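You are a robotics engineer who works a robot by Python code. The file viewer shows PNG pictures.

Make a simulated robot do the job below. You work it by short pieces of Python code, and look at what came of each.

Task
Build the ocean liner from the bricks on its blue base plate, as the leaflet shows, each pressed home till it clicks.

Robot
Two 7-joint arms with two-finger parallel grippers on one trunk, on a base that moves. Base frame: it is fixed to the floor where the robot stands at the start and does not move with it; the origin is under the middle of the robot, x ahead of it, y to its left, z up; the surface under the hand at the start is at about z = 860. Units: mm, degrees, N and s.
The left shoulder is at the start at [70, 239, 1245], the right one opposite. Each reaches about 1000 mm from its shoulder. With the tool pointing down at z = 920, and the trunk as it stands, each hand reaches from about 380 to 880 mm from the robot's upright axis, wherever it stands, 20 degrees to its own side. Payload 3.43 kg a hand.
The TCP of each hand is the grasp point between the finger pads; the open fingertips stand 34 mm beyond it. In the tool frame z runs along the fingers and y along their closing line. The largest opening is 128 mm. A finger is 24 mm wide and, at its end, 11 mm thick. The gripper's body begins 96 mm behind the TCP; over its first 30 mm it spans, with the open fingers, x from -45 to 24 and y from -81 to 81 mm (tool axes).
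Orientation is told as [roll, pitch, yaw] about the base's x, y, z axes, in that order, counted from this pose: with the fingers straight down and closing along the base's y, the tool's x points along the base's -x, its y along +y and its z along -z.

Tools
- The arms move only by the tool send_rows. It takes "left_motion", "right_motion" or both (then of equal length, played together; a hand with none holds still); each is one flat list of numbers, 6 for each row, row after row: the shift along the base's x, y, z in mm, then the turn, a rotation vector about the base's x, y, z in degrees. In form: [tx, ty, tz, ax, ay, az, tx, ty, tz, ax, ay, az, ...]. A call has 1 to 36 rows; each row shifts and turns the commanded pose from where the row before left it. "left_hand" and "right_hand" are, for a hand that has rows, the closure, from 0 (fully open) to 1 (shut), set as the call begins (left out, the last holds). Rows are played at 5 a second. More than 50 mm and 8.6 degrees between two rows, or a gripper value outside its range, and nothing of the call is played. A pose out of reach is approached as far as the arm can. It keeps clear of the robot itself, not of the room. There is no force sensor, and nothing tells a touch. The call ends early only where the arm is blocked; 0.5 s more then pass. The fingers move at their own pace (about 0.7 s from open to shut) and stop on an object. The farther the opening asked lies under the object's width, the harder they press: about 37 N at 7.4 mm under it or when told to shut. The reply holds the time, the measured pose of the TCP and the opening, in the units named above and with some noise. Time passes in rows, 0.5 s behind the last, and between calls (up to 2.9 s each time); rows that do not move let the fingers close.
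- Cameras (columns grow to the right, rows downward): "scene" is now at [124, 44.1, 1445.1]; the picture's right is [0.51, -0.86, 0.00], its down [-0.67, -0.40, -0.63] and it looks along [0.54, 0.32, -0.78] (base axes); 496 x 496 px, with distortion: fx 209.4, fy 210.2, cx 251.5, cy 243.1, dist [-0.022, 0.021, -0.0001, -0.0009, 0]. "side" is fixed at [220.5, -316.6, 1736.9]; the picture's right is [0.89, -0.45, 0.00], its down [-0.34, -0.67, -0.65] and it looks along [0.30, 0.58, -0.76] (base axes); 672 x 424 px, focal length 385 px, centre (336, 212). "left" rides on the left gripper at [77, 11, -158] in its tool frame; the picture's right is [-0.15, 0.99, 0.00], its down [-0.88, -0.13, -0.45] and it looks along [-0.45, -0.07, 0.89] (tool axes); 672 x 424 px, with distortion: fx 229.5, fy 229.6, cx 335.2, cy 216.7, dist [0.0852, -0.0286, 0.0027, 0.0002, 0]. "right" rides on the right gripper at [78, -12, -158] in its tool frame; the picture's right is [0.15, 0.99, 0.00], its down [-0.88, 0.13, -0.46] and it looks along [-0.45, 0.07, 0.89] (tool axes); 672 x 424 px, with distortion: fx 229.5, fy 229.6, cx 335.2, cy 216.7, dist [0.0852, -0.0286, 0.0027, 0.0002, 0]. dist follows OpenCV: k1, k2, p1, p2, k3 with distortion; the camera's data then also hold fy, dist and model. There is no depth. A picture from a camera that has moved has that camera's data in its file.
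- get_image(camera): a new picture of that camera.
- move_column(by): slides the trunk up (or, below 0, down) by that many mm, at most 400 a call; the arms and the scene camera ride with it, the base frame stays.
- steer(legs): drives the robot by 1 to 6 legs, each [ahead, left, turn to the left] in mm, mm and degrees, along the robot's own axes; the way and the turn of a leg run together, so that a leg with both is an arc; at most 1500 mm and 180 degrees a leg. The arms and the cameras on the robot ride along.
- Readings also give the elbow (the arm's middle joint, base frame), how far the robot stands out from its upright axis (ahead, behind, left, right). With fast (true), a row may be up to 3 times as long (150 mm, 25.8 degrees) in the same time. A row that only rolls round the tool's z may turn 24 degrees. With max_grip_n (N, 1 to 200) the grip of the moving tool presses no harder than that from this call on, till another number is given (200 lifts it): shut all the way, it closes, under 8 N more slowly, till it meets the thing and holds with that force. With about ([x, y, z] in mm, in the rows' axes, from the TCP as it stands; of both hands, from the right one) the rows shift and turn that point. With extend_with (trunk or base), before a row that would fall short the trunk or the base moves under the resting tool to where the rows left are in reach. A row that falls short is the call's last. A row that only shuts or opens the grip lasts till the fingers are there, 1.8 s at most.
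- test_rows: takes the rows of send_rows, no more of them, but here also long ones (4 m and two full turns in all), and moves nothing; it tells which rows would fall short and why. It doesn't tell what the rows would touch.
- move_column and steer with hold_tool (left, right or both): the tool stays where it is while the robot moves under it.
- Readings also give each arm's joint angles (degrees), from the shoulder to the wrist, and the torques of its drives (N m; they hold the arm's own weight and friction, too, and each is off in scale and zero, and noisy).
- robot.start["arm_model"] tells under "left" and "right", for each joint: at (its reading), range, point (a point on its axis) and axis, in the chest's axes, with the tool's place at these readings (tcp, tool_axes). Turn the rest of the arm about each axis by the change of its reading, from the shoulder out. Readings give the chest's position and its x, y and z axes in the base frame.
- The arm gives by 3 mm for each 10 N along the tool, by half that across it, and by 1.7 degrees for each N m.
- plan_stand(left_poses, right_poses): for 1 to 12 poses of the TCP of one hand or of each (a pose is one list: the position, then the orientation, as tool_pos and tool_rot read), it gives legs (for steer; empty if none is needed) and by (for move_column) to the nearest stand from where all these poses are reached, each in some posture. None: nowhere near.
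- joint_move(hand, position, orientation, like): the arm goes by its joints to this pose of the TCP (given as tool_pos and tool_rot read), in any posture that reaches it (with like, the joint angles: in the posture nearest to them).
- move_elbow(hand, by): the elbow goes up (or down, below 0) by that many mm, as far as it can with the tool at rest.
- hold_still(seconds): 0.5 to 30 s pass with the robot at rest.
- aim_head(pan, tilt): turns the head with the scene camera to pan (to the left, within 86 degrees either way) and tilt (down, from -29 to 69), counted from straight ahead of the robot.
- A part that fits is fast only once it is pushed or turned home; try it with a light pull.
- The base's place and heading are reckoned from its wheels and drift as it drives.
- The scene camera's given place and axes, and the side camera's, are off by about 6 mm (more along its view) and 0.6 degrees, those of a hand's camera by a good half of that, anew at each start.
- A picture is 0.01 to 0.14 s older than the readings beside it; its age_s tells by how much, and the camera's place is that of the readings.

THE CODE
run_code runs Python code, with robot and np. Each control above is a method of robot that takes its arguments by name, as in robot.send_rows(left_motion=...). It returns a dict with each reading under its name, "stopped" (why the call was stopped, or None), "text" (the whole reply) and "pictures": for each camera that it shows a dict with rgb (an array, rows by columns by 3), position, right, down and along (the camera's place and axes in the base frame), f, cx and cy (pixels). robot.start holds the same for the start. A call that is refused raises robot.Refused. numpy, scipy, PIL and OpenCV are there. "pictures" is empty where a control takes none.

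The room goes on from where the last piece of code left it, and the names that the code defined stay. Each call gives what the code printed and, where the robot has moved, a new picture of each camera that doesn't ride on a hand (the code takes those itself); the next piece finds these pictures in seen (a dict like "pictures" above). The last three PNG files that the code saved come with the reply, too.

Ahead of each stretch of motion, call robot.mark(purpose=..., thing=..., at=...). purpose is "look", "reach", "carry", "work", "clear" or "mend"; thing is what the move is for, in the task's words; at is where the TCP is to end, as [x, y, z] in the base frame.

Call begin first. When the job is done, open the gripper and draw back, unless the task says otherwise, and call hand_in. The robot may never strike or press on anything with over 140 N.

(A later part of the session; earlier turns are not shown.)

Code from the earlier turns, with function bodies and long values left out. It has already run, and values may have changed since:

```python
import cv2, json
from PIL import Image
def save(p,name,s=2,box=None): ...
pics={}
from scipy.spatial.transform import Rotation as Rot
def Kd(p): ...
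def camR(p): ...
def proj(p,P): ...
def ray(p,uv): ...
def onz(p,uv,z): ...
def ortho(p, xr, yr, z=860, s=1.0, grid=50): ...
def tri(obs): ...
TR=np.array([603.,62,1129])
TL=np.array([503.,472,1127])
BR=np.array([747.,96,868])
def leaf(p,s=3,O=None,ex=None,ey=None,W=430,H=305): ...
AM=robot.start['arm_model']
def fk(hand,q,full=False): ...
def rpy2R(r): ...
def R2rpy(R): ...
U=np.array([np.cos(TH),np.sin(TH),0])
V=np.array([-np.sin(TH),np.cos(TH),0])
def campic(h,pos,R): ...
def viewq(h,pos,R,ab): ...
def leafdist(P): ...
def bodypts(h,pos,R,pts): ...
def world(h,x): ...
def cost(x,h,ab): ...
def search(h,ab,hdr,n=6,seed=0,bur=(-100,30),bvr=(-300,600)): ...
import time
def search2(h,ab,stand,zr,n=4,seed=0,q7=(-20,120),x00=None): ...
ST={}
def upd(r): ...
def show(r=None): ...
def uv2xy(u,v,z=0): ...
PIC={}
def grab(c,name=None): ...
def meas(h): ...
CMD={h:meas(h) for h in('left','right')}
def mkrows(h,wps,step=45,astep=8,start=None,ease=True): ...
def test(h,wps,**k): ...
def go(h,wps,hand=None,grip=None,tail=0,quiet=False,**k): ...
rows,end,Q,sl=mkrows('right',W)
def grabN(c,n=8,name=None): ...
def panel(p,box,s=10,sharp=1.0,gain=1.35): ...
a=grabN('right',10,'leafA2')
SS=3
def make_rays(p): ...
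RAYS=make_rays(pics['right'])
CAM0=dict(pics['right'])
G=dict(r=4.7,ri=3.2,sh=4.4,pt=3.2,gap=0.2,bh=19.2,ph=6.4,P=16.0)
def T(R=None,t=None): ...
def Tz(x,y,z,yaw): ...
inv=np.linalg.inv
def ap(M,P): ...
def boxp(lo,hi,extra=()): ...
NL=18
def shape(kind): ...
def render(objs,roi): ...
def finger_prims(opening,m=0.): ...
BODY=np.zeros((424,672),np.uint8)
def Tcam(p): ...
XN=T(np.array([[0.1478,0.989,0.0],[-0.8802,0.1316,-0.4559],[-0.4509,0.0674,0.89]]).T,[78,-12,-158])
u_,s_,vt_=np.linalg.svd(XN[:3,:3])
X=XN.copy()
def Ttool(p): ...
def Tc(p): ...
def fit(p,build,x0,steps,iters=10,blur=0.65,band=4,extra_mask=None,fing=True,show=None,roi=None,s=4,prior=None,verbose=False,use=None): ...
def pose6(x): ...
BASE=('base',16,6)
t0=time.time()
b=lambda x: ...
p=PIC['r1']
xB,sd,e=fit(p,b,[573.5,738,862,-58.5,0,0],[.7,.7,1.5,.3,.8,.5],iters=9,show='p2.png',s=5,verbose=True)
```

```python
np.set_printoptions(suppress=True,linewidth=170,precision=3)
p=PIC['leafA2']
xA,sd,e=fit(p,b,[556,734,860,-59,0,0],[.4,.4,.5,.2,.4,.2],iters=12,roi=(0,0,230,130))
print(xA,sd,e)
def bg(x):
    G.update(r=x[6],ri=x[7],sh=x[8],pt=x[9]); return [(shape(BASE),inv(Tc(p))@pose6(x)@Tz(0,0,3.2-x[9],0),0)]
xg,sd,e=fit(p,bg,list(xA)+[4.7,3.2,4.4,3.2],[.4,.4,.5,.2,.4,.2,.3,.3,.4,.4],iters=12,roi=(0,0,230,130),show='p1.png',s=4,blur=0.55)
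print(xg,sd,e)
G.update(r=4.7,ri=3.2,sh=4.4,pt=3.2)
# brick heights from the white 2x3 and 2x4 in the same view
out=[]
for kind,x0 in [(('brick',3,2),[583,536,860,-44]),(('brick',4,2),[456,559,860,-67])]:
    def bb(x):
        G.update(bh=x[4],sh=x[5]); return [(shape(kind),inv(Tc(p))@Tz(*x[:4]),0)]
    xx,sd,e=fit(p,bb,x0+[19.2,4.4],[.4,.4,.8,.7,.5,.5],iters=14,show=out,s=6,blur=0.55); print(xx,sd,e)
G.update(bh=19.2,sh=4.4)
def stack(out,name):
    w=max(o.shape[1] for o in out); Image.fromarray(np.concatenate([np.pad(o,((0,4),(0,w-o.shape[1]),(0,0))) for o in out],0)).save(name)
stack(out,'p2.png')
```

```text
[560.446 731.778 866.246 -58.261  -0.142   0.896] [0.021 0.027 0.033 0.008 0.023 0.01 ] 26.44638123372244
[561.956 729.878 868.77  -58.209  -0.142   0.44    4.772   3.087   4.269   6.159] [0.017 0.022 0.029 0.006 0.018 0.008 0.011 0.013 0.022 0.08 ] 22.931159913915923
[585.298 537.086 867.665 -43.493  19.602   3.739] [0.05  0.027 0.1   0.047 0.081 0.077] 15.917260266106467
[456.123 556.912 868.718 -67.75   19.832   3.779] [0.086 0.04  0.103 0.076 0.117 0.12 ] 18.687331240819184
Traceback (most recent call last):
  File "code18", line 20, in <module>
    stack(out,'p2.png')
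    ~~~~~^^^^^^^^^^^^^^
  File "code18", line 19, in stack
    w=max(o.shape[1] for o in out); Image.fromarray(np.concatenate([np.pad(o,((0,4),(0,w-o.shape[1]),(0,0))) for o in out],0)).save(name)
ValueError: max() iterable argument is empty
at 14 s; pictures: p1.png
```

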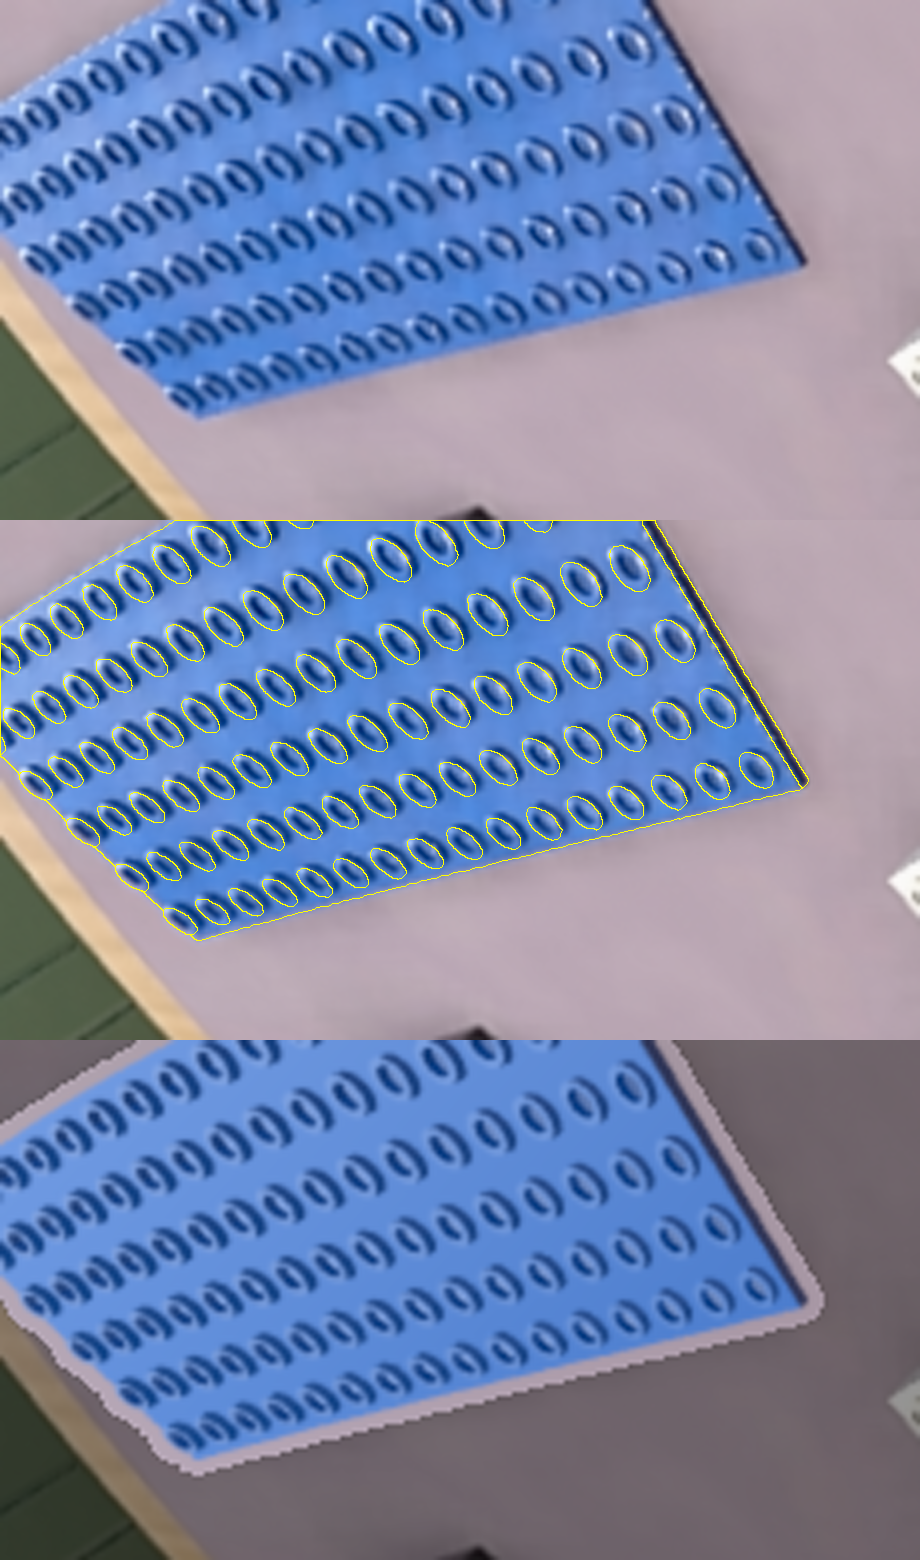

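```python
G.update(r=4.75,ri=3.15,sh=4.3,pt=6.4,bh=19.2)
def fit(p,build,x0,steps,iters=8,blur=0.58,band=4,extra_mask=None,fing=True,show=None,roi=None,s=4,prior=None,verbose=False,use=None):
    """build(x) -> [(kind or prims, T object->camera, colour group)]"""
    img=p.get('f32',p['rgb'].astype(np.float32)); x=np.array(x0,float); steps=np.array(steps,float); n=len(x)
    def objs(x): return [(shape(k) if isinstance(k,tuple) else k,M,1+g*NL) for k,M,g in build(x)]
    ob=objs(x)
    if roi is None:
        l=render([o for o in ob if use is None or (o[2]-1)//NL in use],(0,0,672,424))[::SS,::SS]>0; ys,xs=np.nonzero(l&(BODY==0))
        roi=(max(xs.min()-12,0),max(ys.min()-12,0),min(xs.max()+13,672),min(ys.max()+13,424))
    x0_,y0_,x1_,y1_=roi; I=img[y0_:y1_,x0_:x1_]; H,W=I.shape[:2]
    free=BODY[y0_:y1_,x0_:x1_]==0
    if fing:
        f=render([(finger_prims(p['opening'],1.0 if fing is True else fing),inv(X),1)],roi)[1::SS,1::SS]>0
        free&=cv2.dilate(f.astype(np.uint8),np.ones((3,3)))==0
    if extra_mask is not None: free&=extra_mask[y0_:y1_,x0_:x1_]==0
    pix=(np.arange(H*SS)//SS)[:,None]*W+(np.arange(W*SS)//SS)[None,:]
    gx,gy=np.meshgrid(np.linspace(-1,1,W,dtype=np.float32),np.linspace(-1,1,H,dtype=np.float32))
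    B=np.diag(steps); sd=0*x
    for it in range(iters):
        xb=0. if it>=2 or iters<5 else (1.3 if it==0 else 0.8)     # coarse first
        It=cv2.GaussianBlur(I,(0,0),xb) if xb else I
        bl=lambda a:cv2.GaussianBlur(a,(0,0),float(np.hypot(blur,xb)),borderType=cv2.BORDER_REPLICATE)
        lab=render(objs(x),roi); nl=1+NL*(1+max(o[2] for o in ob)//NL)
        inside=(lab>0) if use is None else ((lab>0)&np.isin((lab-1)//NL,use))
        m=(cv2.dilate(inside[1::SS,1::SS].astype(np.uint8),cv2.getStructuringElement(cv2.MORPH_ELLIPSE,(2*band+1,2*band+1)))>0)&free
        ids=np.nonzero(np.bincount(lab.ravel(),minlength=nl))[0]; mp=np.zeros(nl,int); mp[ids]=np.arange(len(ids))
        cov=(np.bincount((pix*len(ids)+mp[lab]).ravel(),minlength=H*W*len(ids)).reshape(H,W,-1)/SS**2).astype(np.float32)
        cov=bl(cov).reshape(H,W,-1); C=cov[m]; area=C.sum(0); big=np.nonzero(area>150)[0]
        mx=(C[:,big]*gx[m][:,None]).sum(0)/area[big]; my=(C[:,big]*gy[m][:,None]).sum(0)/area[big]
        A=np.c_[C,C[:,big]*(gx[m][:,None]-mx),C[:,big]*(gy[m][:,None]-my)].astype(np.float64)
        y=It[m].astype(np.float64); w=np.ones(len(y)); mean=y.mean(0); lam=0.1*np.eye(A.shape[1])
        for k in range(3):
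            Aw=A*w[:,None]; col=np.linalg.solve(Aw.T@A+lam,Aw.T@(y-mean))
            res=y-mean-A@col; e=np.linalg.norm(res,axis=1); sc=max(np.median(e)*2.5,14)*(3 if it<iters//3 else 1); w=1/(1+(e/sc)**2)
        tab=np.zeros((nl,9),np.float32); tab[ids,:3]=col[:len(ids)]; nb=len(big)
        cx_=col[len(ids):len(ids)+nb];cy_=col[len(ids)+nb:]
        tab[ids[big],3:6]=cx_;tab[ids[big],6:9]=cy_;tab[ids[big],:3]-=cx_*mx[:,None]+cy_*my[:,None]
        def synth(l):
            ch=[cv2.resize(np.take(np.ascontiguousarray(tab[:,k:k+3]),l,axis=0),(W,H),interpolation=cv2.INTER_AREA) for k in(0,3,6)]
            return bl(ch[0]+ch[1]*gx[...,None]+ch[2]*gy[...,None])
        if it==iters-1: break
        fresh=it<4 or it%2==0
        if fresh:
            J=[(synth(render(objs(x+B[:,k]),roi))-synth(render(objs(x-B[:,k]),roi)))/2 for k in range(n)]; Bj=B.copy()
        Jm=np.stack([j[m] for j in J],-1).astype(np.float64)
        Aw=A*w[:,None]; Pj=np.linalg.solve(Aw.T@A+lam,Aw.T@Jm.reshape(len(y),-1))
        Jm=Jm-(A@Pj).reshape(Jm.shape)
        Jf=Jm.reshape(-1,n); wf=np.repeat(w,3); H0=(Jf*wf[:,None]).T@Jf; g=(Jf*wf[:,None]).T@res.ravel()
        s2=np.sum(wf*res.ravel()**2)/wf.sum()*10; Hs=H0.copy()
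        if prior is not None:
            Pw=np.diag(s2/np.array(prior,float)**2); Hs=Hs+Bj.T@Pw@Bj; g=g-Bj.T@Pw@(x-np.array(x0))
        Hs=Hs+1e-6*np.trace(Hs)*np.eye(n)
        dx=np.linalg.solve(Hs,g)*1.25; dx/=max(1,np.abs(dx).max()/5)
        x=x+Bj@dx; sd=np.sqrt(np.diag(Bj@inv(Hs)@Bj.T)*s2)
        if fresh and it in(0,2):
            ev,Vv=np.linalg.eigh(H0); tgt=np.median(np.diag(H0)); B=Bj@Vv*np.clip(np.sqrt(tgt/np.maximum(ev,1e-9)),0.4,3)
        if verbose: print(it,np.round(x,2),round(float(np.sqrt(np.mean(e**2))),1))
    if show is not None:
        sy=np.clip(synth(lab)+mean,0,255); sy[~m]=I[~m]*0.5
        g_=lambda a:(255*(np.clip(a,0,255)/255)**0.75).astype(np.uint8)
        up=lambda a:cv2.resize(a,(W*s,H*s),interpolation=cv2.INTER_CUBIC)
        a1=g_(up(I)); a2=a1.copy(); lu=cv2.resize(lab.astype(np.float32),(W*s,H*s),interpolation=cv2.INTER_NEAREST_EXACT).astype(int)
        loc=(lu-1)%NL; lu=np.where((lu>0)&(loc>=7)&(loc<=10),lu-loc+0,np.where((lu>0)&(loc>=11),lu-loc+6,lu))
        lu=cv2.medianBlur((lu%251).astype(np.uint8),5)
        ed=(lu!=np.roll(lu,1,0))|(lu!=np.roll(lu,1,1)); a2[ed]=(255,255,0)
        out=np.concatenate([a1,a2,g_(up(sy))] if W<150 else [a1,a2],1 if W<=1.7*H or W<150 else 0)
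        if isinstance(show,list): show.append(out)
        else: Image.fromarray(out).save(show)
    return x,sd,float(np.sqrt(np.mean(e**2)))
b=lambda x:[(BASE,inv(Tc(p))@pose6(x),0)]
p=PIC['leafA2']; xA,sd,e=fit(p,b,[562,730,865.5,-58.2,-0.1,0.4],[.4,.4,.5,.2,.4,.2],iters=9,roi=(0,0,230,130)); print(xA,sd,e)
p=PIC['r1']; xB,sd,e=fit(p,b,[572.7,736,864,-58.4,.4,.8],[.7,.7,1.5,.3,.8,.5],iters=9); print(xB,sd,e)
def ikstep(h,q,pos,R,Rb,o,its=6,Wq=None):
    q=np.array(q,float); rg=np.array(AM[h]['range'])
    for i in range(its):
        p,Rc,pts,axs=fk(h,q,True); pt=Rb.T@(pos-o); Rt=Rb.T@R
        e=np.r_[(pt-p)/200,Rot.from_matrix(Rt@Rc.T).as_rotvec()]
        J=np.r_[np.cross(axs,p-pts).T/200,axs.T]; Wi=np.eye(7) if Wq is None else np.diag(Wq)
        q=np.clip(q+np.degrees(Wi@J.T@np.linalg.solve(J@Wi@J.T+1e-3*np.eye(6),e)),rg[:,0],rg[:,1])
    return q,np.linalg.norm(e[:3])*200,np.degrees(np.linalg.norm(e[3:]))
Rb=Rot.from_euler('z',13.2,degrees=True).as_matrix(); o=np.array([-45,338,1362.])
q=[97.1,4.7,-82.6,68.4,-86.4,100,-115.5]
for P_,R_ in zip(Q,sl.as_matrix()): q,e1,e2=ikstep('right',q,P_,R_,Rb,o)
print(np.round(q,1),ST['right_joint angles'])
```

```text
[563.049 728.364 867.4   -58.171  -0.174   0.098] [0.056 0.078 0.093 0.009 0.025 0.018] 22.09221789226126
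[572.76  736.022 864.115 -58.341   0.078   0.932] [0.071 0.199 0.454 0.047 0.196 0.142] 19.09087332546993
[ 85.8   7.7 -91.8  47.2 -75.2 103.6  43.1] [87.2, 8.7, -95.3, 48.3, -72.1, 101.7, 42.6]
at 14 s; pictures: none, as the robot has not moved
```

```python
TR=TR+np.array([1.5,4,0]); TL=TL+np.array([1.5,4,0]); BR=BR+np.array([1.5,4,0])
ZT=866.
PCS=dict(K1=(('brick',4,2),420,755,-54),K2=(('brick',4,2),392,402,-8),K3=(('brick',4,2),470,207,-34),K4=(('brick',4,2),552,-97,-59),K5=(('brick',4,2),702,-50,-24),
 K6=(('brick',2,2),742,780,-28),T3=(('plate',3,2),465,118,12),T4=(('plate',4,2),512,-3,-53),Wa=(('brick',3,2),592,541,-44),Wb=(('brick',3,2),630,-63,8),Wc=(('brick',3,2),850,115,55),
 La=(('brick',4,2),460,562,-68),Lb=(('brick',4,2),668,17,17),W2=(('brick',2,2),365,642,0),S=(('slope',2,2),325,758,106),Ga=(('brick',2,2),526,530,24),Gb=(('brick',2,2),437,32,10),
 Ra=(('plate',2,2),403,278,3),Rb=(('plate',2,2),820,255,15),Y=(('round',1,1),445,-88,0))
# piece, centre i, centre j, underside above the plate's top, turn of its long axis from i, closing along 'i' or 'j'
PLAN=[('K1',7,4,0,0,'i'),('K2',7,2,0,0,'i'),('K3',4,3,0,90,'j'),('K4',10,3,0,90,'j'),('K5',13,3,0,0,'j'),('K6',2,3,0,0,'j'),
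 ('T3',2.5,3,19.2,0,'j'),('T4',13,3,19.2,0,'j'),('Wb',5.5,2,19.2,0,'j'),('Wa',5.5,4,19.2,0,'i'),('La',8,3,19.2,90,'j'),('Lb',10,3,19.2,90,'j'),
 ('Wc',5.5,3,38.4,0,'j'),('W2',8,3,38.4,0,'j'),('S',10,3,38.4,0,'j'),('Ga',5,3,57.6,0,'j'),('Gb',8,3,57.6,0,'j'),('Ra',5,3,76.8,0,'j'),('Rb',8,3,76.8,0,'j'),('Y',13.5,2.5,25.6,0,'j')]
PL=Tz(568,732,ZT,121.75)
def slot(e): return Tz((e[1]-8)*G['P'],(e[2]-3)*G['P'],G['pt']+e[3],e[4])
def standdist(P):
    P=np.atleast_2d(P); d=leafdist(P); u=P@U;v=P@V
    for v0 in (5,255):      # the two triangular props
        A=np.array([568,868.]);Bq=np.array([628,1085.]); t=np.clip(((np.c_[u,P[:,2]]-A)@(Bq-A))/((Bq-A)@(Bq-A)),0,1)
        d=np.minimum(d,np.hypot(np.linalg.norm(np.c_[u,P[:,2]]-A-t[:,None]*(Bq-A),axis=1),v-v0))
    return d
def gripcloud(opening=60):
    pts=[]
    def box(lo,hi,n):
        g=np.stack(np.meshgrid(*[np.linspace(a,b,k) for a,b,k in zip(lo,hi,n)]),-1).reshape(-1,3); pts.append(g)
    for s in(1,-1):
        box((-12,s*opening/2,0),(12,s*(opening/2+12),34),(3,2,3)); box((-13,s*opening/2,-96),(13,s*(opening/2+20),0),(3,2,7))
    box((-45,-81,-126),(24,81,-96),(6,12,3)); box((-45,-65,-160),(35,65,-126),(6,9,3))
    a=np.linspace(0,2*np.pi,16,endpoint=False)
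    for z in (-165,-185,-205,-236,-270): pts.append(np.c_[48*np.cos(a),48*np.sin(a),np.full(16,z)])
    box((55,-35,-200),(115,12,-145),(3,3,3))
    return np.concatenate(pts)
def simpath(q,start,wps,stand,h='right',opening=60,Wq=None):
    bu,bv,hd,zc=stand; Rb=Rot.from_euler('z',hd,degrees=True).as_matrix(); o=uv2xy(bu,bv,zc)
    rows,end,Q,sl=mkrows(h,wps,start=start); gc=gripcloud(opening); rg=np.array(AM[h]['range'])
    err=0;cg=1e9;ca=1e9;jm=1e9;ji=0;q4=1e9
    for P_,R_ in zip(Q,sl.as_matrix()):
        q,e1,e2=ikstep(h,q,P_,R_,Rb,o,4,Wq); err=max(err,e1+3*e2)
        pts=fk(h,q,True)[2]@Rb.T+o
        L,rad=bodypts(h,P_,R_,pts); ca=min(ca,(standdist(L[:21])-rad[:21]).min()); cg=min(cg,standdist(gc@R_.T+P_).min())
        mm=np.minimum(q-rg[:,0],rg[:,1]-q)
        if mm.min()<jm: jm=mm.min();ji=mm.argmin()+1
    return q,end,dict(err=round(err,1),grip=round(cg),arm=round(ca),jm=(round(jm),int(ji)),n=len(rows),elb=np.round([pts[3]@U,pts[3]@V,pts[3][2]]))
def near(a,ref,per=180): return a+per*np.round((ref-a)/per)
def Ry(yaw,pitch=0): return rpy2R((0,pitch,yaw))
def simall(stand,q0,start,skip=(),verbose=True):
    q=np.array(q0);cur=start;yaw=R2rpy(cur[1])[2]
    for e in PLAN:
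        if e[0] in skip: continue
        k,x,y,hd=PCS[e[0]]; M=PL@slot(e); yp=-148.25 if e[5]=='i' else -58.25
        yk=near(yp+hd-(121.75+e[4]),yp if e[5]=='j' else -120,90 if k[1]==k[2] else 180)
        P0=np.array([x,y,ZT+40]); P1=M[:3,3]+[0,0,40]
        via=[]
        if P0@V<330: via=[uv2xy(470,400,1010),uv2xy(470,max(P0@V,-200),1000)]
        if P0@U>780 and P0@V<330: via=[uv2xy(830,450,1030),uv2xy(850,P0@V,1010)]
        ys=np.linspace(yaw,yk,len(via)+2)[1:-1]
        q,cur,i1=simpath(q,cur,[(v,Ry(a)) for v,a in zip(via,ys)]+[(P0+[0,0,70],Ry(yk)),(P0,Ry(yk))],stand); qk=q.copy()
        ys=np.linspace(yk,yp,len(via)+2)[1:-1]
        q,cur,i2=simpath(q,cur,[(P0+[0,0,70],Ry(yk))]+[(v,Ry(a)) for v,a in zip(via[::-1],ys)]+[(P1+[0,0,60],Ry(yp)),(P1,Ry(yp)),(P1+[0,0,70],Ry(yp))],stand); yaw=yp
        if verbose: print(e[0],round(yk),np.round(qk),{k_:i1[k_] for k_ in('err','grip','arm','jm')},'|',np.round(q),{k_:i2[k_] for k_ in('err','grip','arm','jm')},i2['elb'])
for stand in [(40,420,35,1340),(40,480,45,1340)]:
    print(stand)
    Rb=Rot.from_euler('z',stand[2],degrees=True).as_matrix(); o=uv2xy(stand[0],stand[1],stand[3])
    st=(uv2xy(620,520,1100),Ry(-150)); q,_,_=ikstep('right',[87,9,-95,60,-80,95,30],*st,Rb,o,30)
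    simall(stand,q,st,skip=('K6','Wc','Rb'))
```

```text
-117.  136. -123.   71.   40.] {'err': np.float64(0.0), 'grip': 38, 'arm': 45, 'jm': (0, 4)} | [  84.   19. -100.   70.  -91.   77.   54.] {'err': np.float64(1.1), 'grip': 36, 'arm': 45, 'jm': (0, 4)} [ 614.  265. 1294.]
K3 -124 [  83.   89. -122.  130. -117.   61.   27.] {'err': np.float64(22.6), 'grip': 5, 'arm': 46, 'jm': (0, 4)} | [  87.   26. -106.   77.  -89.   73.  -35.] {'err': np.float64(22.5), 'grip': 5, 'arm': 46, 'jm': (0, 4)} [ 618.  218. 1314.]
K4 31 [  92.  110. -123.   92.  -92.   59. -172.] {'err': np.float64(66.0), 'grip': 49, 'arm': 83, 'jm': (0, 4)} | [ 83.  15. -97.  70. -93.  79. -31.] {'err': np.float64(65.5), 'grip': 48, 'arm': 45, 'jm': (0, 7)} [ 609.  294. 1284.]
K5 -24 [  82.   88. -118.   67.  -75.   57. -146.] {'err': np.float64(24.0), 'grip': 40, 'arm': 80, 'jm': (0, 4)} | [  84.    9. -100.   65.  -91.   78.  -30.] {'err': np.float64(24.3), 'grip': 40, 'arm': 56, 'jm': (0, 4)} [ 599.  339. 1291.]
T3 12 [  90.  103. -128.  126. -115.   61. -127.] {'err': np.float64(23.6), 'grip': 44, 'arm': 72, 'jm': (0, 4)} | [  89.   28. -106.   79.  -87.   74.  -37.] {'err': np.float64(23.7), 'grip': 39, 'arm': 72, 'jm': (0, 4)} [ 618.  197. 1329.]
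T4 -53 [ 100.  113. -128.  109. -105.   65.  -91.] {'err': np.float64(24.1), 'grip': 41, 'arm': 64, 'jm': (0, 4)} | [  89.    9. -107.   66.  -84.   74.  -30.] {'err': np.float64(24.1), 'grip': 41, 'arm': 64, 'jm': (0, 4)} [ 600.  343. 1326.]
Wb 8 [ 109.  101. -136.   82.  -90.   63. -171.] {'err': np.float64(24.6), 'grip': 43, 'arm': 80, 'jm': (0, 4)} | [  94.   20. -116.   72.  -78.   68.  -38.] {'err': np.float64(24.7), 'grip': 43, 'arm': 80, 'jm': (0, 4)} [ 617.  259. 1357.]
Wa -134 [  93.   37. -128.   94.  -89.   54.   45.] {'err': np.float64(0.0), 'grip': 0, 'arm': 49, 'jm': (19, 3)} | [  98.   21. -121.   81.  -77.   64.   58.] {'err': np.float64(0.0), 'grip': 0, 'arm': 49, 'jm': (19, 3)} [ 616.  247. 1380.]
La 22 [  92.   32. -128.  112. -103.   56.  -84.] {'err': np.float64(0.0), 'grip': 17, 'arm': 15, 'jm': (19, 3)} | [  95.   16. -118.   74.  -77.   66.  -33.] {'err': np.float64(0.0), 'grip': 19, 'arm': 15, 'jm': (19, 3)} [ 613.  285. 1366.]
Lb -73 [ 116.   91. -147.   83.  -86.   58.  -81.] {'err': np.float64(45.2), 'grip': 1, 'arm': 30, 'jm': (0, 4)} | [  96.   12. -120.   71.  -74.   66.  -32.] {'err': np.float64(25.6), 'grip': 2, 'arm': 28, 'jm': (0, 3)} [ 607.  316. 1368.]
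W2 -90 [  96.   13. -133.  111. -100.   50.   45.] {'err': np.float64(0.0), 'grip': 138, 'arm': 101, 'jm': (14, 3)} | [  99.   15. -122.   75.  -72.   65.  -34.] {'err': np.float64(0.0), 'grip': 137, 'arm': 101, 'jm': (14, 3)} [ 610.  290. 1391.]
S -74 [  95.   -2. -130.   94.  -87.   50.   22.] {'err': np.float64(0.0), 'grip': 172, 'arm': 166, 'jm': (17, 3)} | [  99.   12. -122.   72.  -71.   65.  -33.] {'err': np.float64(0.0), 'grip': 197, 'arm': 138, 'jm': (17, 3)} [ 605.  317. 1389.]
Ga -66 [  98.   34. -137.  106.  -95.   48.   -9.] {'err': np.float64(0.0), 'grip': 1, 'arm': 5, 'jm': (10, 3)} | [ 103.   20. -125.   79.  -71.   64.  -37.] {'err': np.float64(0.0), 'grip': 2, 'arm': 5, 'jm': (10, 3)} [ 612.  251. 1413.]
Gb -80 [ 122.  132. -134.  124. -118.   87.  -64.] {'err': np.float64(40.9), 'grip': 45, 'arm': 113, 'jm': (0, 3)} | [ 100.   16. -120.   75.  -73.   67.  -34.] {'err': np.float64(31.4), 'grip': 45, 'arm': 112, 'jm': (0, 3)} [ 610.  284. 1397.]
Ra -87 [  98.   72. -147.  140. -130.   59.   20.] {'err': np.float64(31.3), 'grip': 46, 'arm': 92, 'jm': (0, 4)} | [ 102.   22. -120.   79.  -73.   68.  -36.] {'err': np.float64(22.1), 'grip': 43, 'arm': 93, 'jm': (0, 3)} [ 613.  241. 1411.]
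Y -90 [ 121.  137. -123.  108. -115.   87.  -76.] {'err': np.float64(30.1), 'grip': 45, 'arm': 112, 'jm': (0, 4)} | [  94.    5. -117.   63.  -73.   69.  -33.] {'err': np.float64(34.0), 'grip': 47, 'arm': 112, 'jm': (0, 3)} [ 593.  366. 1358.]
(40, 480, 45, 1340)
K1 -144 [  77.   33. -103.  104. -106.   73.   83.] {'err': np.float64(0.0), 'grip': 110, 'arm': 50, 'jm': (25, 4)} | [  84.   45. -100.   96.  -96.   77.   65.] {'err': np.float64(0.0), 'grip': 126, 'arm': 50, 'jm': (36, 4)} [ 644.  237. 1300.]
K2 -98 [  73.   80. -118.  142. -130.   67.   35.] {'err': np.float64(74.3), 'grip': 38, 'arm': 67, 'jm': (0, 4)} | [  85.   43. -101.   89.  -94.   76.   60.] {'err': np.float64(73.0), 'grip': 36, 'arm': 67, 'jm': (0, 4)} [ 647.  255. 1304.]
K3 -124 [  81.  112. -123.  127. -115.   56.   11.] {'err': np.float64(78.1), 'grip': 5, 'arm': 46, 'jm': (0, 4)} | [  85.   49. -102.   94.  -94.   75.  -31.] {'err': np.float64(77.4), 'grip': 5, 'arm': 46, 'jm': (0, 4)} [ 639.  208. 1308.]
K4 31 [  99.  125. -122.   78.  -90.   64. -172.] {'err': np.float64(118.1), 'grip': 49, 'arm': 78, 'jm': (0, 4)} | [  90.   37. -110.   90.  -90.   70.  -24.] {'err': np.float64(118.1), 'grip': 48, 'arm': 84, 'jm': (0, 7)} [ 652.  296. 1331.]
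K5 -24 [ 109.  101. -142.   53.  -71.   61. -163.] {'err': np.float64(79.3), 'grip': 40, 'arm': 71, 'jm': (0, 4)} | [  91.   31. -112.   87.  -87.   69.  -21.] {'err': np.float64(79.9), 'grip': 40, 'arm': 71, 'jm': (0, 4)} [ 651.  342. 1338.]
T3 12 [  99.  129. -127.  120. -112.   68. -149.] {'err': np.float64(79.8), 'grip': 44, 'arm': 72, 'jm': (0, 4)} | [ 101.   48. -123.   95.  -84.   65.  -34.] {'err': np.float64(80.3), 'grip': 39, 'arm': 72, 'jm': (0, 4)} [ 639.  209. 1379.]
T4 -53 [ 109.  134. -121.  100. -106.   76. -111.] {'err': np.float64(80.8), 'grip': 41, 'arm': 64, 'jm': (0, 4)} | [ 100.   28. -124.   88.  -79.   61.  -22.] {'err': np.float64(81.8), 'grip': 41, 'arm': 64, 'jm': (0, 4)} [ 646.  358. 1393.]
Wb 8 [ 111.  117. -127.   69.  -93.   70. -172.] {'err': np.float64(86.2), 'grip': 43, 'arm': 80, 'jm': (0, 4)} | [  98.   42. -121.   90.  -83.   66.  -32.] {'err': np.float64(78.9), 'grip': 43, 'arm': 80, 'jm': (0, 7)} [ 647.  254. 1374.]
Wa -134 [  94.   60. -130.  104.  -97.   55.   45.] {'err': np.float64(0.0), 'grip': 0, 'arm': 48, 'jm': (17, 3)} | [ 100.   44. -123.   97.  -85.   64.   63.] {'err': np.float64(0.0), 'grip': 0, 'arm': 48, 'jm': (17, 3)} [ 644.  239. 1382.]
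La 22 [  96.   53. -135.  123. -112.   55.  -81.] {'err': np.float64(0.0), 'grip': 17, 'arm': 16, 'jm': (12, 3)} | [ 100.   38. -123.   93.  -82.   63.  -26.] {'err': np.float64(0.0), 'grip': 19, 'arm': 16, 'jm': (12, 3)} [ 649.  283. 1385.]
Lb -73 [ 121.  113. -133.   74.  -98.   73.  -96.] {'err': np.float64(80.7), 'grip': 1, 'arm': 15, 'jm': (0, 4)} | [ 103.   32. -129.   91.  -78.   59.  -25.] {'err': np.float64(82.3), 'grip': 2, 'arm': 15, 'jm': (0, 4)} [ 647.  323. 1405.]
W2 -90 [  97.   32. -138.  126. -114.   51.   55.] {'err': np.float64(0.0), 'grip': 138, 'arm': 101, 'jm': (9, 3)} | [ 108.   35. -134.   93.  -75.   57.  -28.] {'err': np.float64(0.0), 'grip': 137, 'arm': 101, 'jm': (9, 3)} [ 642.  300. 1431.]
S -74 [  99.   13. -138.  112. -100.   44.   38.] {'err': np.float64(0.0), 'grip': 172, 'arm': 202, 'jm': (9, 3)} | [ 108.   31. -134.   92.  -73.   56.  -27.] {'err': np.float64(0.0), 'grip': 197, 'arm': 181, 'jm': (9, 3)} [ 641.  330. 1435.]
Ga -66 [ 105.   55. -147.  116. -104.   47.   -7.] {'err': np.float64(11.3), 'grip': 1, 'arm': 6, 'jm': (0, 3)} | [ 111.   40. -135.   95.  -74.   59.  -32.] {'err': np.float64(0.3), 'grip': 2, 'arm': 6, 'jm': (0, 3)} [ 636.  257. 1443.]
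Gb -80 [ 114.  146. -119.  114. -114.   85.  -81.] {'err': np.float64(89.2), 'grip': 45, 'arm': 86, 'jm': (0, 3)} | [ 108.   37. -129.   94.  -76.   61.  -28.] {'err': np.float64(87.6), 'grip': 45, 'arm': 86, 'jm': (0, 4)} [ 642.  288. 1430.]
Ra -87 [ 121.  123. -147.  140. -126.   84.  -20.] {'err': np.float64(86.5), 'grip': 46, 'arm': 84, 'jm': (0, 4)} | [ 111.   42. -132.   96.  -75.   63.  -32.] {'err': np.float64(81.5), 'grip': 43, 'arm': 85, 'jm': (0, 3)} [ 635.  246. 1442.]
Y -90 [ 113.  146. -112.   95. -110.   83.  -91.] {'err': np.float64(88.6), 'grip': 45, 'arm': 86, 'jm': (0, 4)} | [ 101.   26. -126.   86.  -76.   61.  -24.] {'err': np.float64(87.1), 'grip': 47, 'arm': 87, 'jm': (0, 4)} [ 643.  371. 1400.]
at 14 s; pictures: none, as the robot has not moved
```

```python
def simall(stand,q0,start,skip=(),verbose=True):
    q=np.array(q0);cur=start;yaw=R2rpy(cur[1])[2]
    for e in PLAN:
        if e[0] in skip: continue
        k,x,y,hd=PCS[e[0]]; M=PL@slot(e); yp=-148.25 if e[5]=='i' else -58.25
        P0=np.array([x,y,ZT+40]); P1=M[:3,3]+[0,0,40]
        yk=near(yp+hd-(121.75+e[4]),-110,90 if k[1]==k[2] else 180)
        via=[]
        if P0@V<330: via=[uv2xy(490,400,1000)]+([uv2xy(490,max(P0@V,-200),990)] if P0@V<150 else [])
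        if P0@U>780 and P0@V<330: via=[uv2xy(830,450,1030),uv2xy(850,P0@V,1010)]
        ys=np.linspace(yaw,yk,len(via)+2)[1:-1]
        q,cur,i1=simpath(q,cur,[(v,Ry(a)) for v,a in zip(via,ys)]+[(P0+[0,0,70],Ry(yk)),(P0,Ry(yk))],stand); qk=q.copy()
        ys=np.linspace(yk,yp,len(via)+2)[1:-1]
        q,cur,i2=simpath(q,cur,[(P0+[0,0,70],Ry(yk))]+[(v,Ry(a)) for v,a in zip(via[::-1],ys)]+[(P1+[0,0,60],Ry(yp)),(P1,Ry(yp)),(P1+[0,0,70],Ry(yp))],stand); yaw=yp
        f=lambda i:'e%.0f g%d a%d j%s'%(i['err'],i['grip'],i['arm'],i['jm'])
        if verbose: print(e[0],round(yk),np.round(qk).astype(int),f(i1),'|',np.round(q).astype(int),f(i2),i2['elb'])
for stand in [(35,460,20,1320)]:
    print(stand)
    Rb=Rot.from_euler('z',stand[2],degrees=True).as_matrix(); o=uv2xy(stand[0],stand[1],stand[3])
    st=(uv2xy(620,520,1100),Ry(-150)); q,_,_=ikstep('right',[87,9,-95,60,-80,95,30],*st,Rb,o,30)
    simall(stand,q,st,skip=('K6','Wc','Rb'))
```

```text
(35, 460, 20, 1320)
K1 -144 [  79   -1 -104   78  -98   75   65] e0 g110 a39 j(22, 2) | [ 85   5 -99  65 -90  80  49] e0 g126 a27 j(22, 2) [ 553.  267. 1279.]
K2 -98 [  82   45 -113  129 -114   72   27] e0 g30 a73 j(11, 4) | [ 85   1 -99  54 -89  80  41] e0 g28 a31 j(11, 4) [ 549.  298. 1276.]
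K3 -124 [  85   73 -115  121 -108   65   17] e0 g5 a46 j(11, 4) | [  87    8 -102   63  -87   77  -47] e0 g5 a37 j(11, 4) [ 555.  246. 1291.]
K4 -149 [  93   88 -122   83  -86   61  -17] e0 g16 a74 j(11, 4) | [  87   -3 -104   56  -85   77  -43] e0 g28 a51 j(11, 4) [ 544.  325. 1290.]
K5 -24 [  86   64 -122   50  -67   62 -155] e0 g20 a79 j(11, 4) | [  88   -9 -107   50  -81   76  -43] e0 g20 a79 j(11, 4) [ 531.  371. 1295.]
T3 -168 [ 102   82 -135  119 -106   61   48] e0 g5 a72 j(11, 4) | [  93    9 -111   64  -78   73  -49] e0 g5 a71 j(11, 4) [ 557.  234. 1331.]
T4 -53 [ 114   89 -143  101  -96   61  -93] e0 g21 a64 j(4, 3) | [  92   -9 -112   51  -75   74  -43] e0 g21 a64 j(4, 3) [ 531.  373. 1321.]
Wb -172 [ 105   72 -146   70  -68   53    1] e7 g17 a80 j(0, 3) | [  94    2 -116   57  -72   71  -51] e3 g17 a78 j(0, 3) [ 552.  291. 1336.]
Wa -134 [  95   19 -131   82  -77   53   31] e0 g0 a43 j(16, 3) | [  99    3 -124   67  -66   64   44] e0 g0 a43 j(16, 3) [ 550.  277. 1374.]
La -158 [ 102   12 -139  103  -87   43   83] e0 g19 a32 j(8, 3) | [  95   -1 -117   60  -71   70  -46] e0 g18 a32 j(8, 3) [ 548.  309. 1343.]
Lb -73 [ 102   63 -144   70  -67   53  -91] e10 g1 a24 j(0, 3) | [  94   -4 -116   57  -72   71  -45] e5 g2 a24 j(0, 3) [ 543.  334. 1337.]
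W2 -90 [  98    2 -130  105  -92   50   31] e0 g138 a101 j(17, 3) | [  97   -1 -117   60  -70   71  -46] e0 g137 a101 j(17, 3) [ 548.  307. 1356.]
S -74 [  95  -12 -126   89  -82   53   11] e0 g172 a148 j(11, 2) | [  96   -4 -116   58  -69   71  -45] e0 g197 a110 j(11, 2) [ 542.  334. 1353.]
Ga -66 [  96   22 -130   96  -87   52  -23] e0 g1 a-2 j(17, 3) | [  99    4 -118   64  -69   71  -48] e0 g2 a-2 j(17, 3) [ 551.  270. 1375.]
Gb -80 [ 125  100 -147  117 -107   71  -57] e36 g25 a97 j(0, 3) | [  97    0 -114   61  -72   74  -45] e12 g25 a97 j(0, 3) [ 548.  302. 1361.]
Ra -87 [ 103   56 -144  132 -117   54    9] e0 g32 a94 j(3, 3) | [ 100    5 -116   64  -69   73  -48] e0 g31 a94 j(3, 3) [ 550.  266. 1384.]
Y -90 [ 134  114 -142  102 -109   83  -73] e11 g27 a99 j(0, 3) | [  92  -12 -114   47  -71   74  -46] e6 g27 a99 j(0, 3) [ 525.  389. 1326.]
at 14 s; pictures: none, as the robot has not moved
```

```python
robot.mark(purpose='reach',thing='first black 2x4 brick (step 2)',at=[420,755,908])
r=upd(robot.steer(legs=[[11.5,125,7.8]])); show()
r=upd(robot.move_column(by=-42)); show()
a=grabN('right',6,'c0'); print(Ttool(a)[:3,3],R2rpy(Ttool(a)[:3,:3])); save(a,'right.png')
```

```text
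t 16.0 stopped None base [-77.9, 455.2, 21.2] chest [-73.1, 461.3, 1366.8]
  left [101.2, 1106.9, 1269.6] [0.0, 0.2, 21.1] open 128.2 q [12.8, 105.8, -3.3, 116.4, 108.2, -91.7, 24.5] elbow [-239.0, 1092.8, 1486.2]
  right [589.3, 629.3, 1088.9] [0.0, -24.4, -161.2] open 128.1 q [87.1, 8.8, -95.3, 48.3, -72.1, 101.7, 42.6] elbow [485.8, 380.4, 1341.7]
t 17.2 stopped None base [-77.9, 455.3, 21.2] chest [-74.1, 461.3, 1324.8]
  left [101.5, 1107.5, 1227.1] [-0.1, 0.2, 21.1] open 128.2 q [12.9, 105.8, -3.4, 116.5, 108.1, -91.7, 24.6] elbow [-240.7, 1093.6, 1445.0]
  right [589.9, 629.4, 1048.4] [-0.1, -24.2, -161.3] open 128.1 q [87.2, 8.8, -95.5, 48.2, -72.0, 101.6, 42.5] elbow [484.9, 381.2, 1302.4]
[ 589.053  628.426 1048.535] [   0.125  -24.264 -161.36 ]
at 17 s; pictures: scene, side, right.png
```

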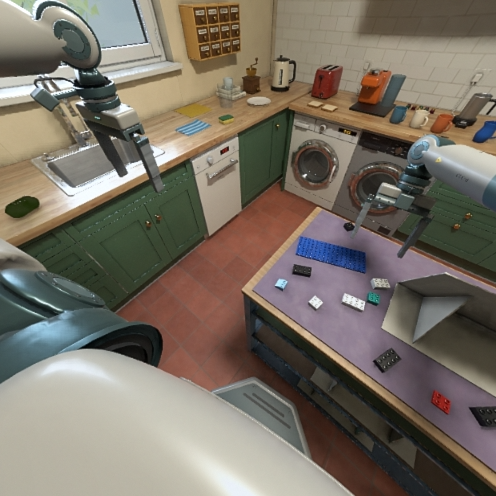

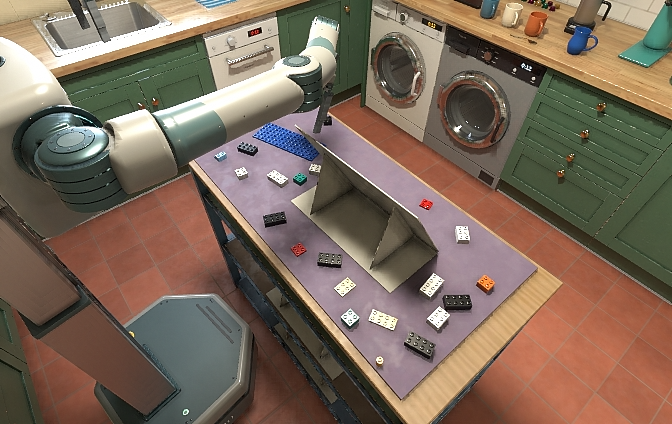

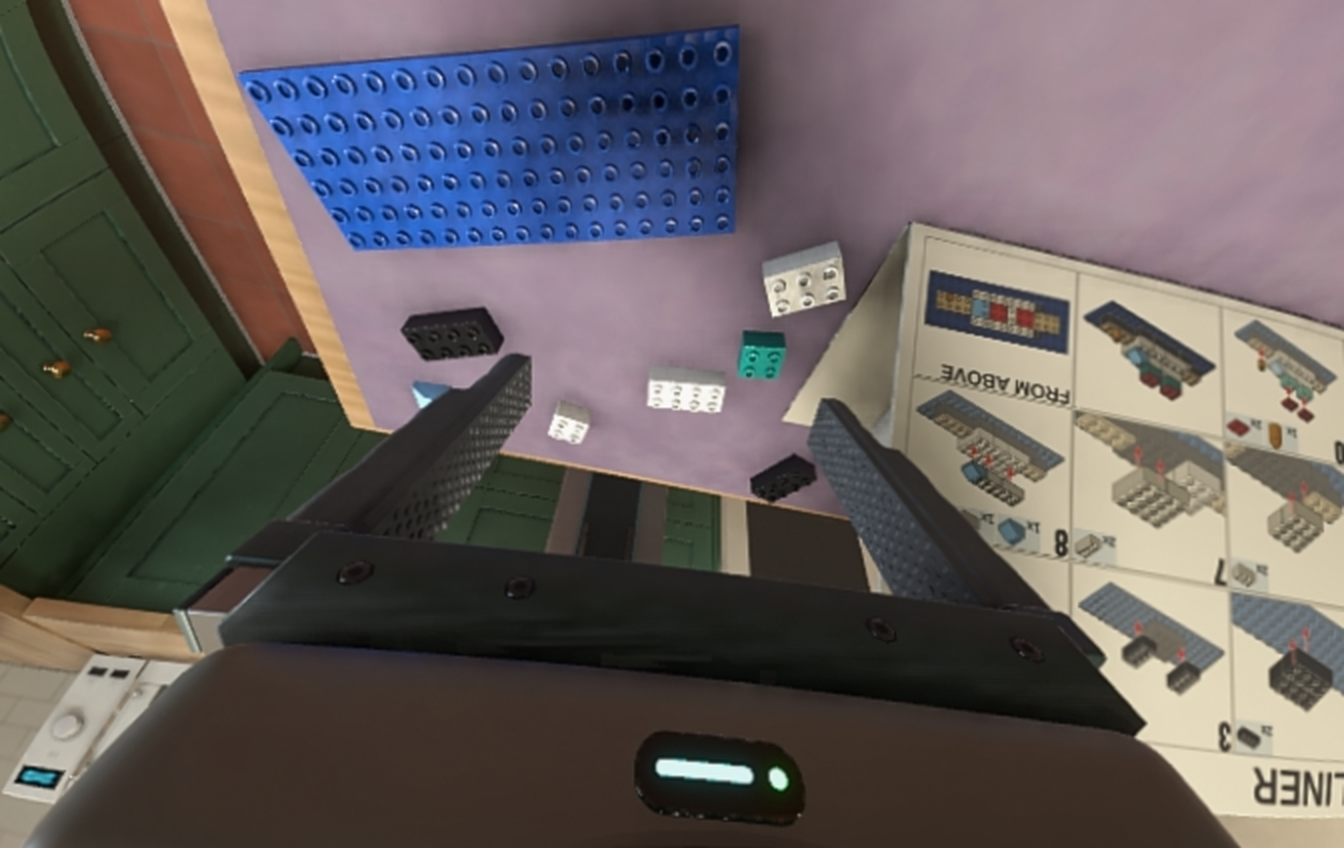

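```python
p=PIC['c0']
cr=onz(p,np.array([(240,73),(738,25),(735,232),(354,250)])/2,873); print(cr,cr.mean(0))
c=cr.mean(0); d=cr[0]+cr[3]-cr[1]-cr[2]; hd=np.degrees(np.arctan2(d[1],d[0])); print(hd)
b=lambda x:[(BASE,inv(Tc(p))@pose6(x),0)]
xC,sd,e=fit(p,b,[c[0],c[1],866.6,hd,0,0],[.4,.4,.5,.2,.4,.2],iters=10,show='p1.png',s=4); print(xC,sd,e)
def fitpiece(p,name,x0=None,z=None,show=None,iters=9,zsd=0.3,**k):
    kind,x,y,hd=PCS[name]
    if x0 is not None: x,y,hd=x0
    xx,sd,e=fit(p,lambda x:[(kind,inv(Tc(p))@Tz(*x),0)],[x,y,ZT if z is None else z,hd],[.4,.4,.6,.8 if kind[0]!='round' else 1e-3],iters=iters,prior=[20,20,zsd,30 if kind[0]!='round' else 1e-3],show=show,**k)
    print(name,xx,sd,round(e,1)); return xx
out=[]
for n,uv in dict(K1=(452,333),Wa=(804,279),Ga=(762,355),La=(686,390),W2=(569,423),K2=(783,478)).items():
    c=onz(p,[np.array(uv)/2],877)[0]
    xx=fitpiece(p,n,(c[0],c[1],PCS[n][3]),z=867,show=out,s=4); PCS[n]=(PCS[n][0],xx[0],xx[1],xx[3])
stack(out,'p2.png')
Image.fromarray(panel(p,(100,20,415,115),4.6,0.7,1.2)).save('p3.png')
```

```text
[[538.261 862.281 873.   ]
 [672.185 646.779 873.   ]
 [590.252 594.98  873.   ]
 [454.728 814.315 873.   ]] [563.856 729.589 873.   ]
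121.78457839382887
[564.16  730.156 868.132 121.712   0.09   -0.006] [0.057 0.03  0.111 0.017 0.049 0.039] 26.80704520814143
K1 [414.058 746.325 865.927 -52.985] [0.209 0.067 0.2   0.092] 12.1
Wa [585.38  538.313 867.597 -43.51 ] [0.124 0.137 0.247 0.13 ] 25.8
Ga [517.114 524.682 866.931  24.553] [0.203 0.171 0.276 0.251] 13.7
La [454.179 558.734 867.536 -67.176] [0.215 0.111 0.223 0.119] 13.9
W2 [357.594 634.467 867.198   1.863] [0.384 0.095 0.287 0.388] 15.6
K2 [382.353 401.955 866.719 -10.925] [0.314 0.254 0.255 0.201] 28.6
at 17 s; pictures: p1.png, p2.png, p3.png
```

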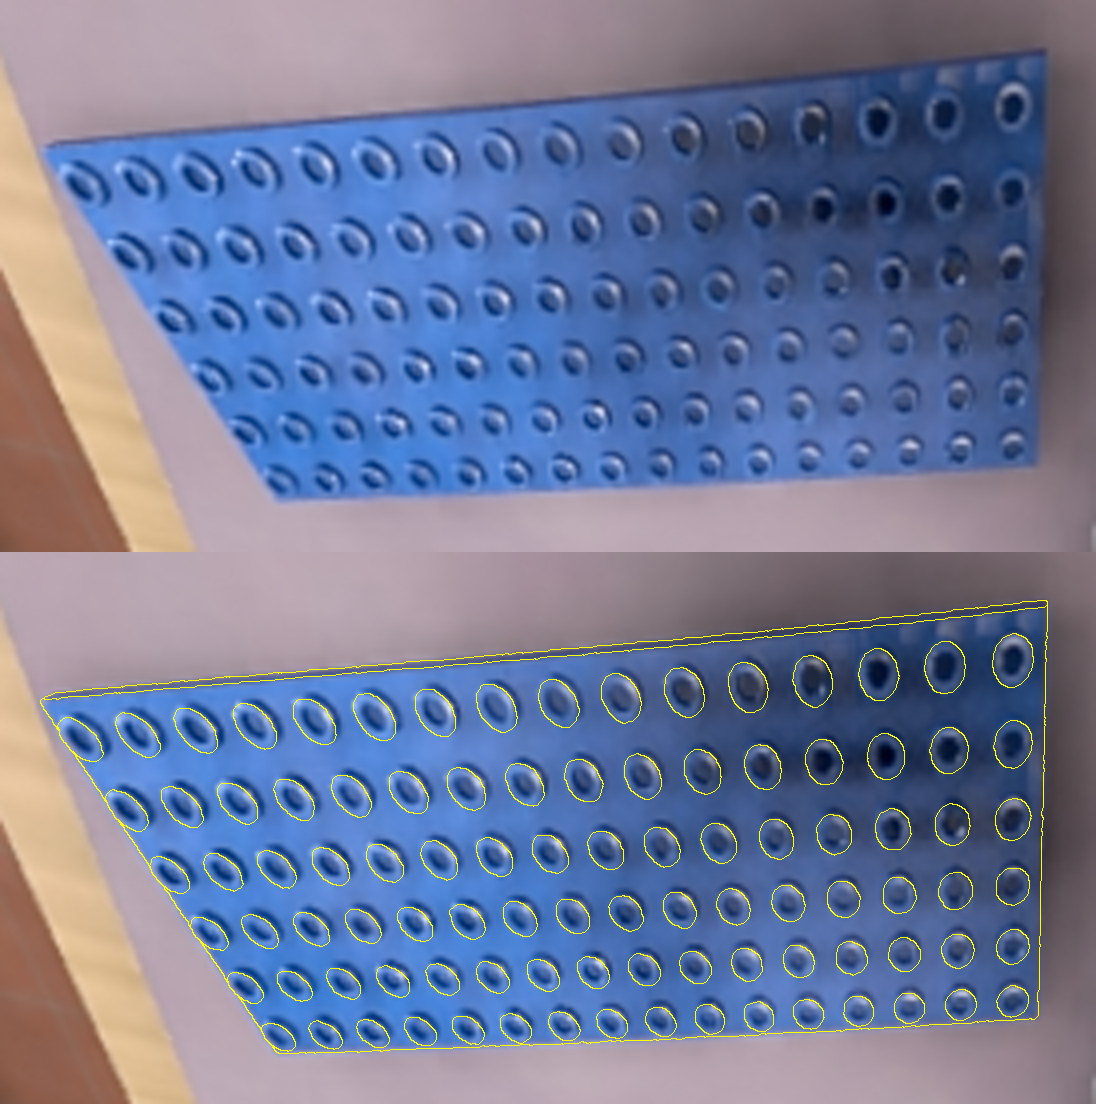

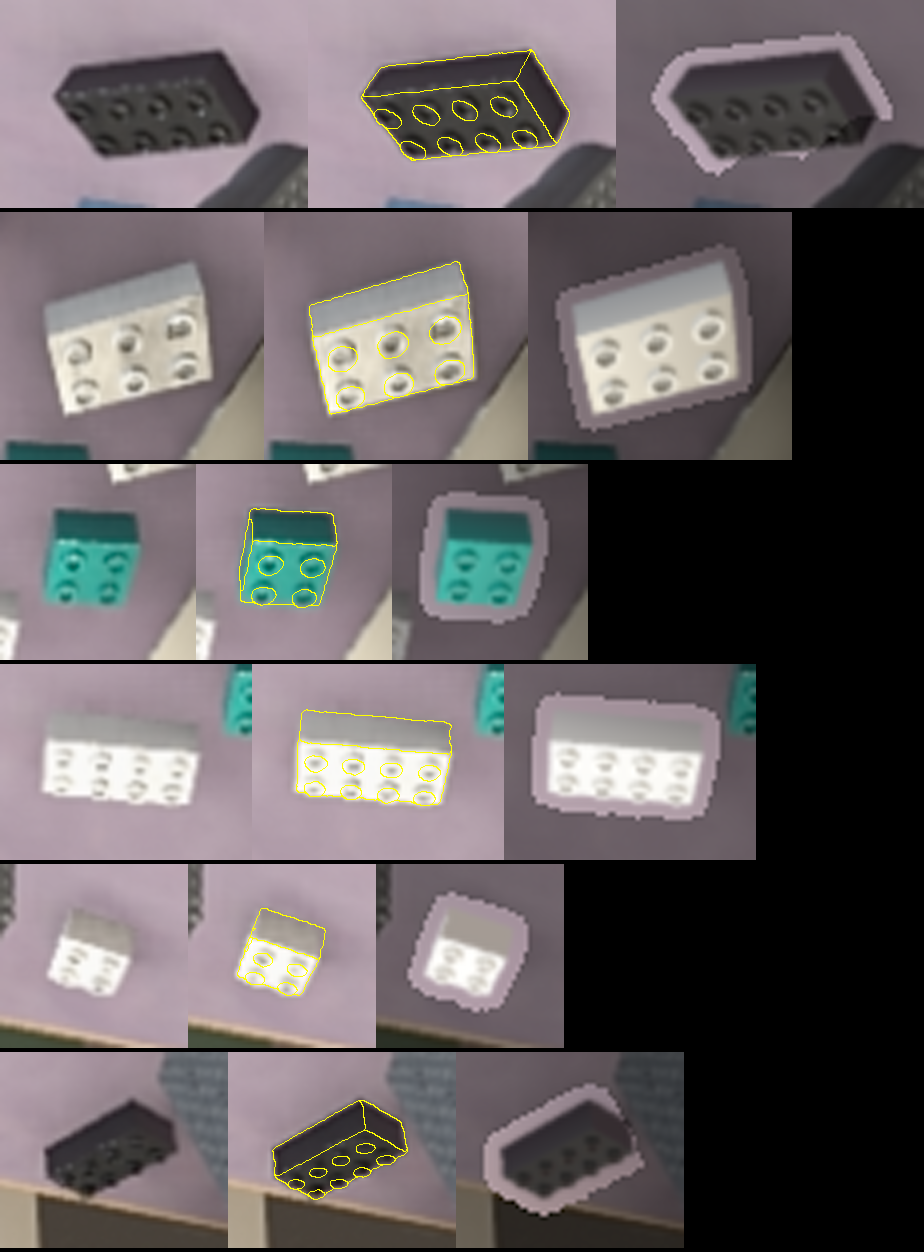

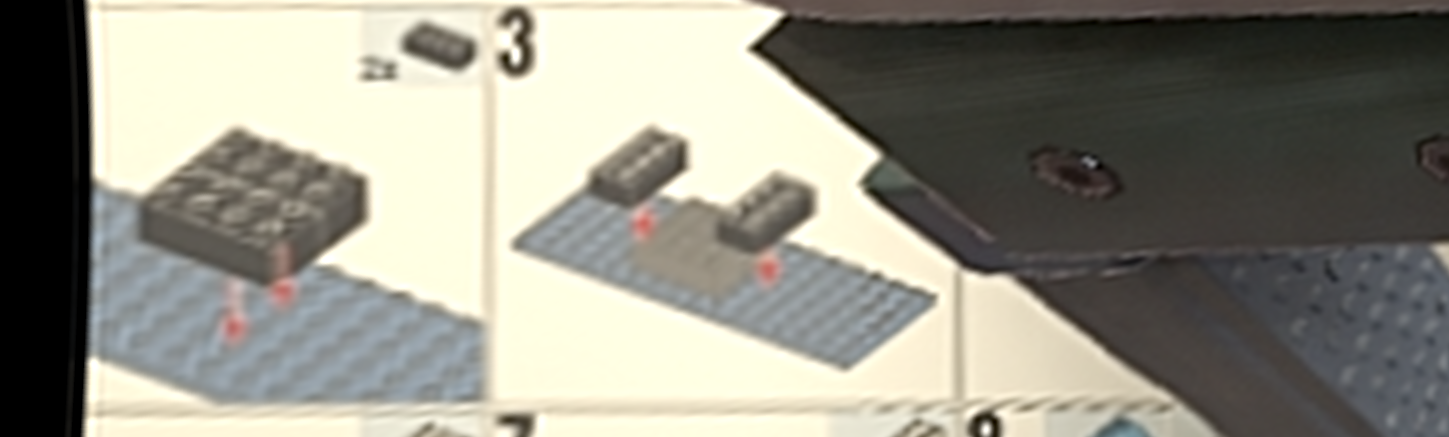

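```python
def tool():
    M=Ttool(grab('right')); return M[:3,3].copy(),M[:3,:3].copy()
def sync(): CMD['right']=tool()
def clo(w): return float(np.clip(1-w/128.,0,1))
def stand_now():
    x,y,h=ST['robot x, y, heading']; c=np.array(ST['chest position']); c=c+np.array([3*np.cos(np.radians(h)),3*np.sin(np.radians(h)),-3])
    return (c@U,c@V,h,c[2])
def check(wps,opening=80,**k):
    q,end,i=simpath(ST['right_joint angles'],CMD['right'],wps,stand_now(),opening=opening); print('sim',np.round(q),i)
    return test('right',wps,**k)
def mv(wps,hand=None,**k):
    r=go('right',wps,hand=hand,quiet=True,**k); p,R=tool(); e=(np.array(wps[-1][0],float),wps[-1][1])
    print('t',r['time_s'],'tool',np.round(p,1),np.round(R2rpy(R),2),'err',np.round(p-e[0],1),np.round(np.degrees(Rot.from_matrix(R@e[1].T).as_rotvec()),2),'read',np.round(meas('right')[0]-p,1),'open',ST['right_opening'],'q',np.round(ST['right_joint angles']),'elb',np.round([np.dot(ST['right_elbow'],U),np.dot(ST['right_elbow'],V),ST['right_elbow'][2]]))
    return r
ZT=867.
sync()
k,x,y,hd=PCS['K1']
W=[(np.array([x,y,955.]),Ry(hd-90))]
check(W)
mv(W,hand=clo(86))
p=grabN('right',6,'c1'); save(p,'right.png')
```

```text
sim [  84.    3. -103.   86.  -95.   77.   69.] {'err': np.float64(0.0), 'grip': 82, 'arm': 68, 'jm': (13, 6), 'n': 7, 'elb': array([ 558.,  300., 1271.])}
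7 rows: every row is in reach
t 19.2 tool [414.1 745.5 952.7] [  -0.11   -0.14 -142.95] err [ 0.  -0.8 -2.3] [0.   0.18 0.04] read [0.2 1.4 1.4] open 86.2 q [  83.    3. -102.   86.  -96.   77.   68.] elb [ 554.  296. 1268.]
at 19 s; pictures: scene, side, right.png
```

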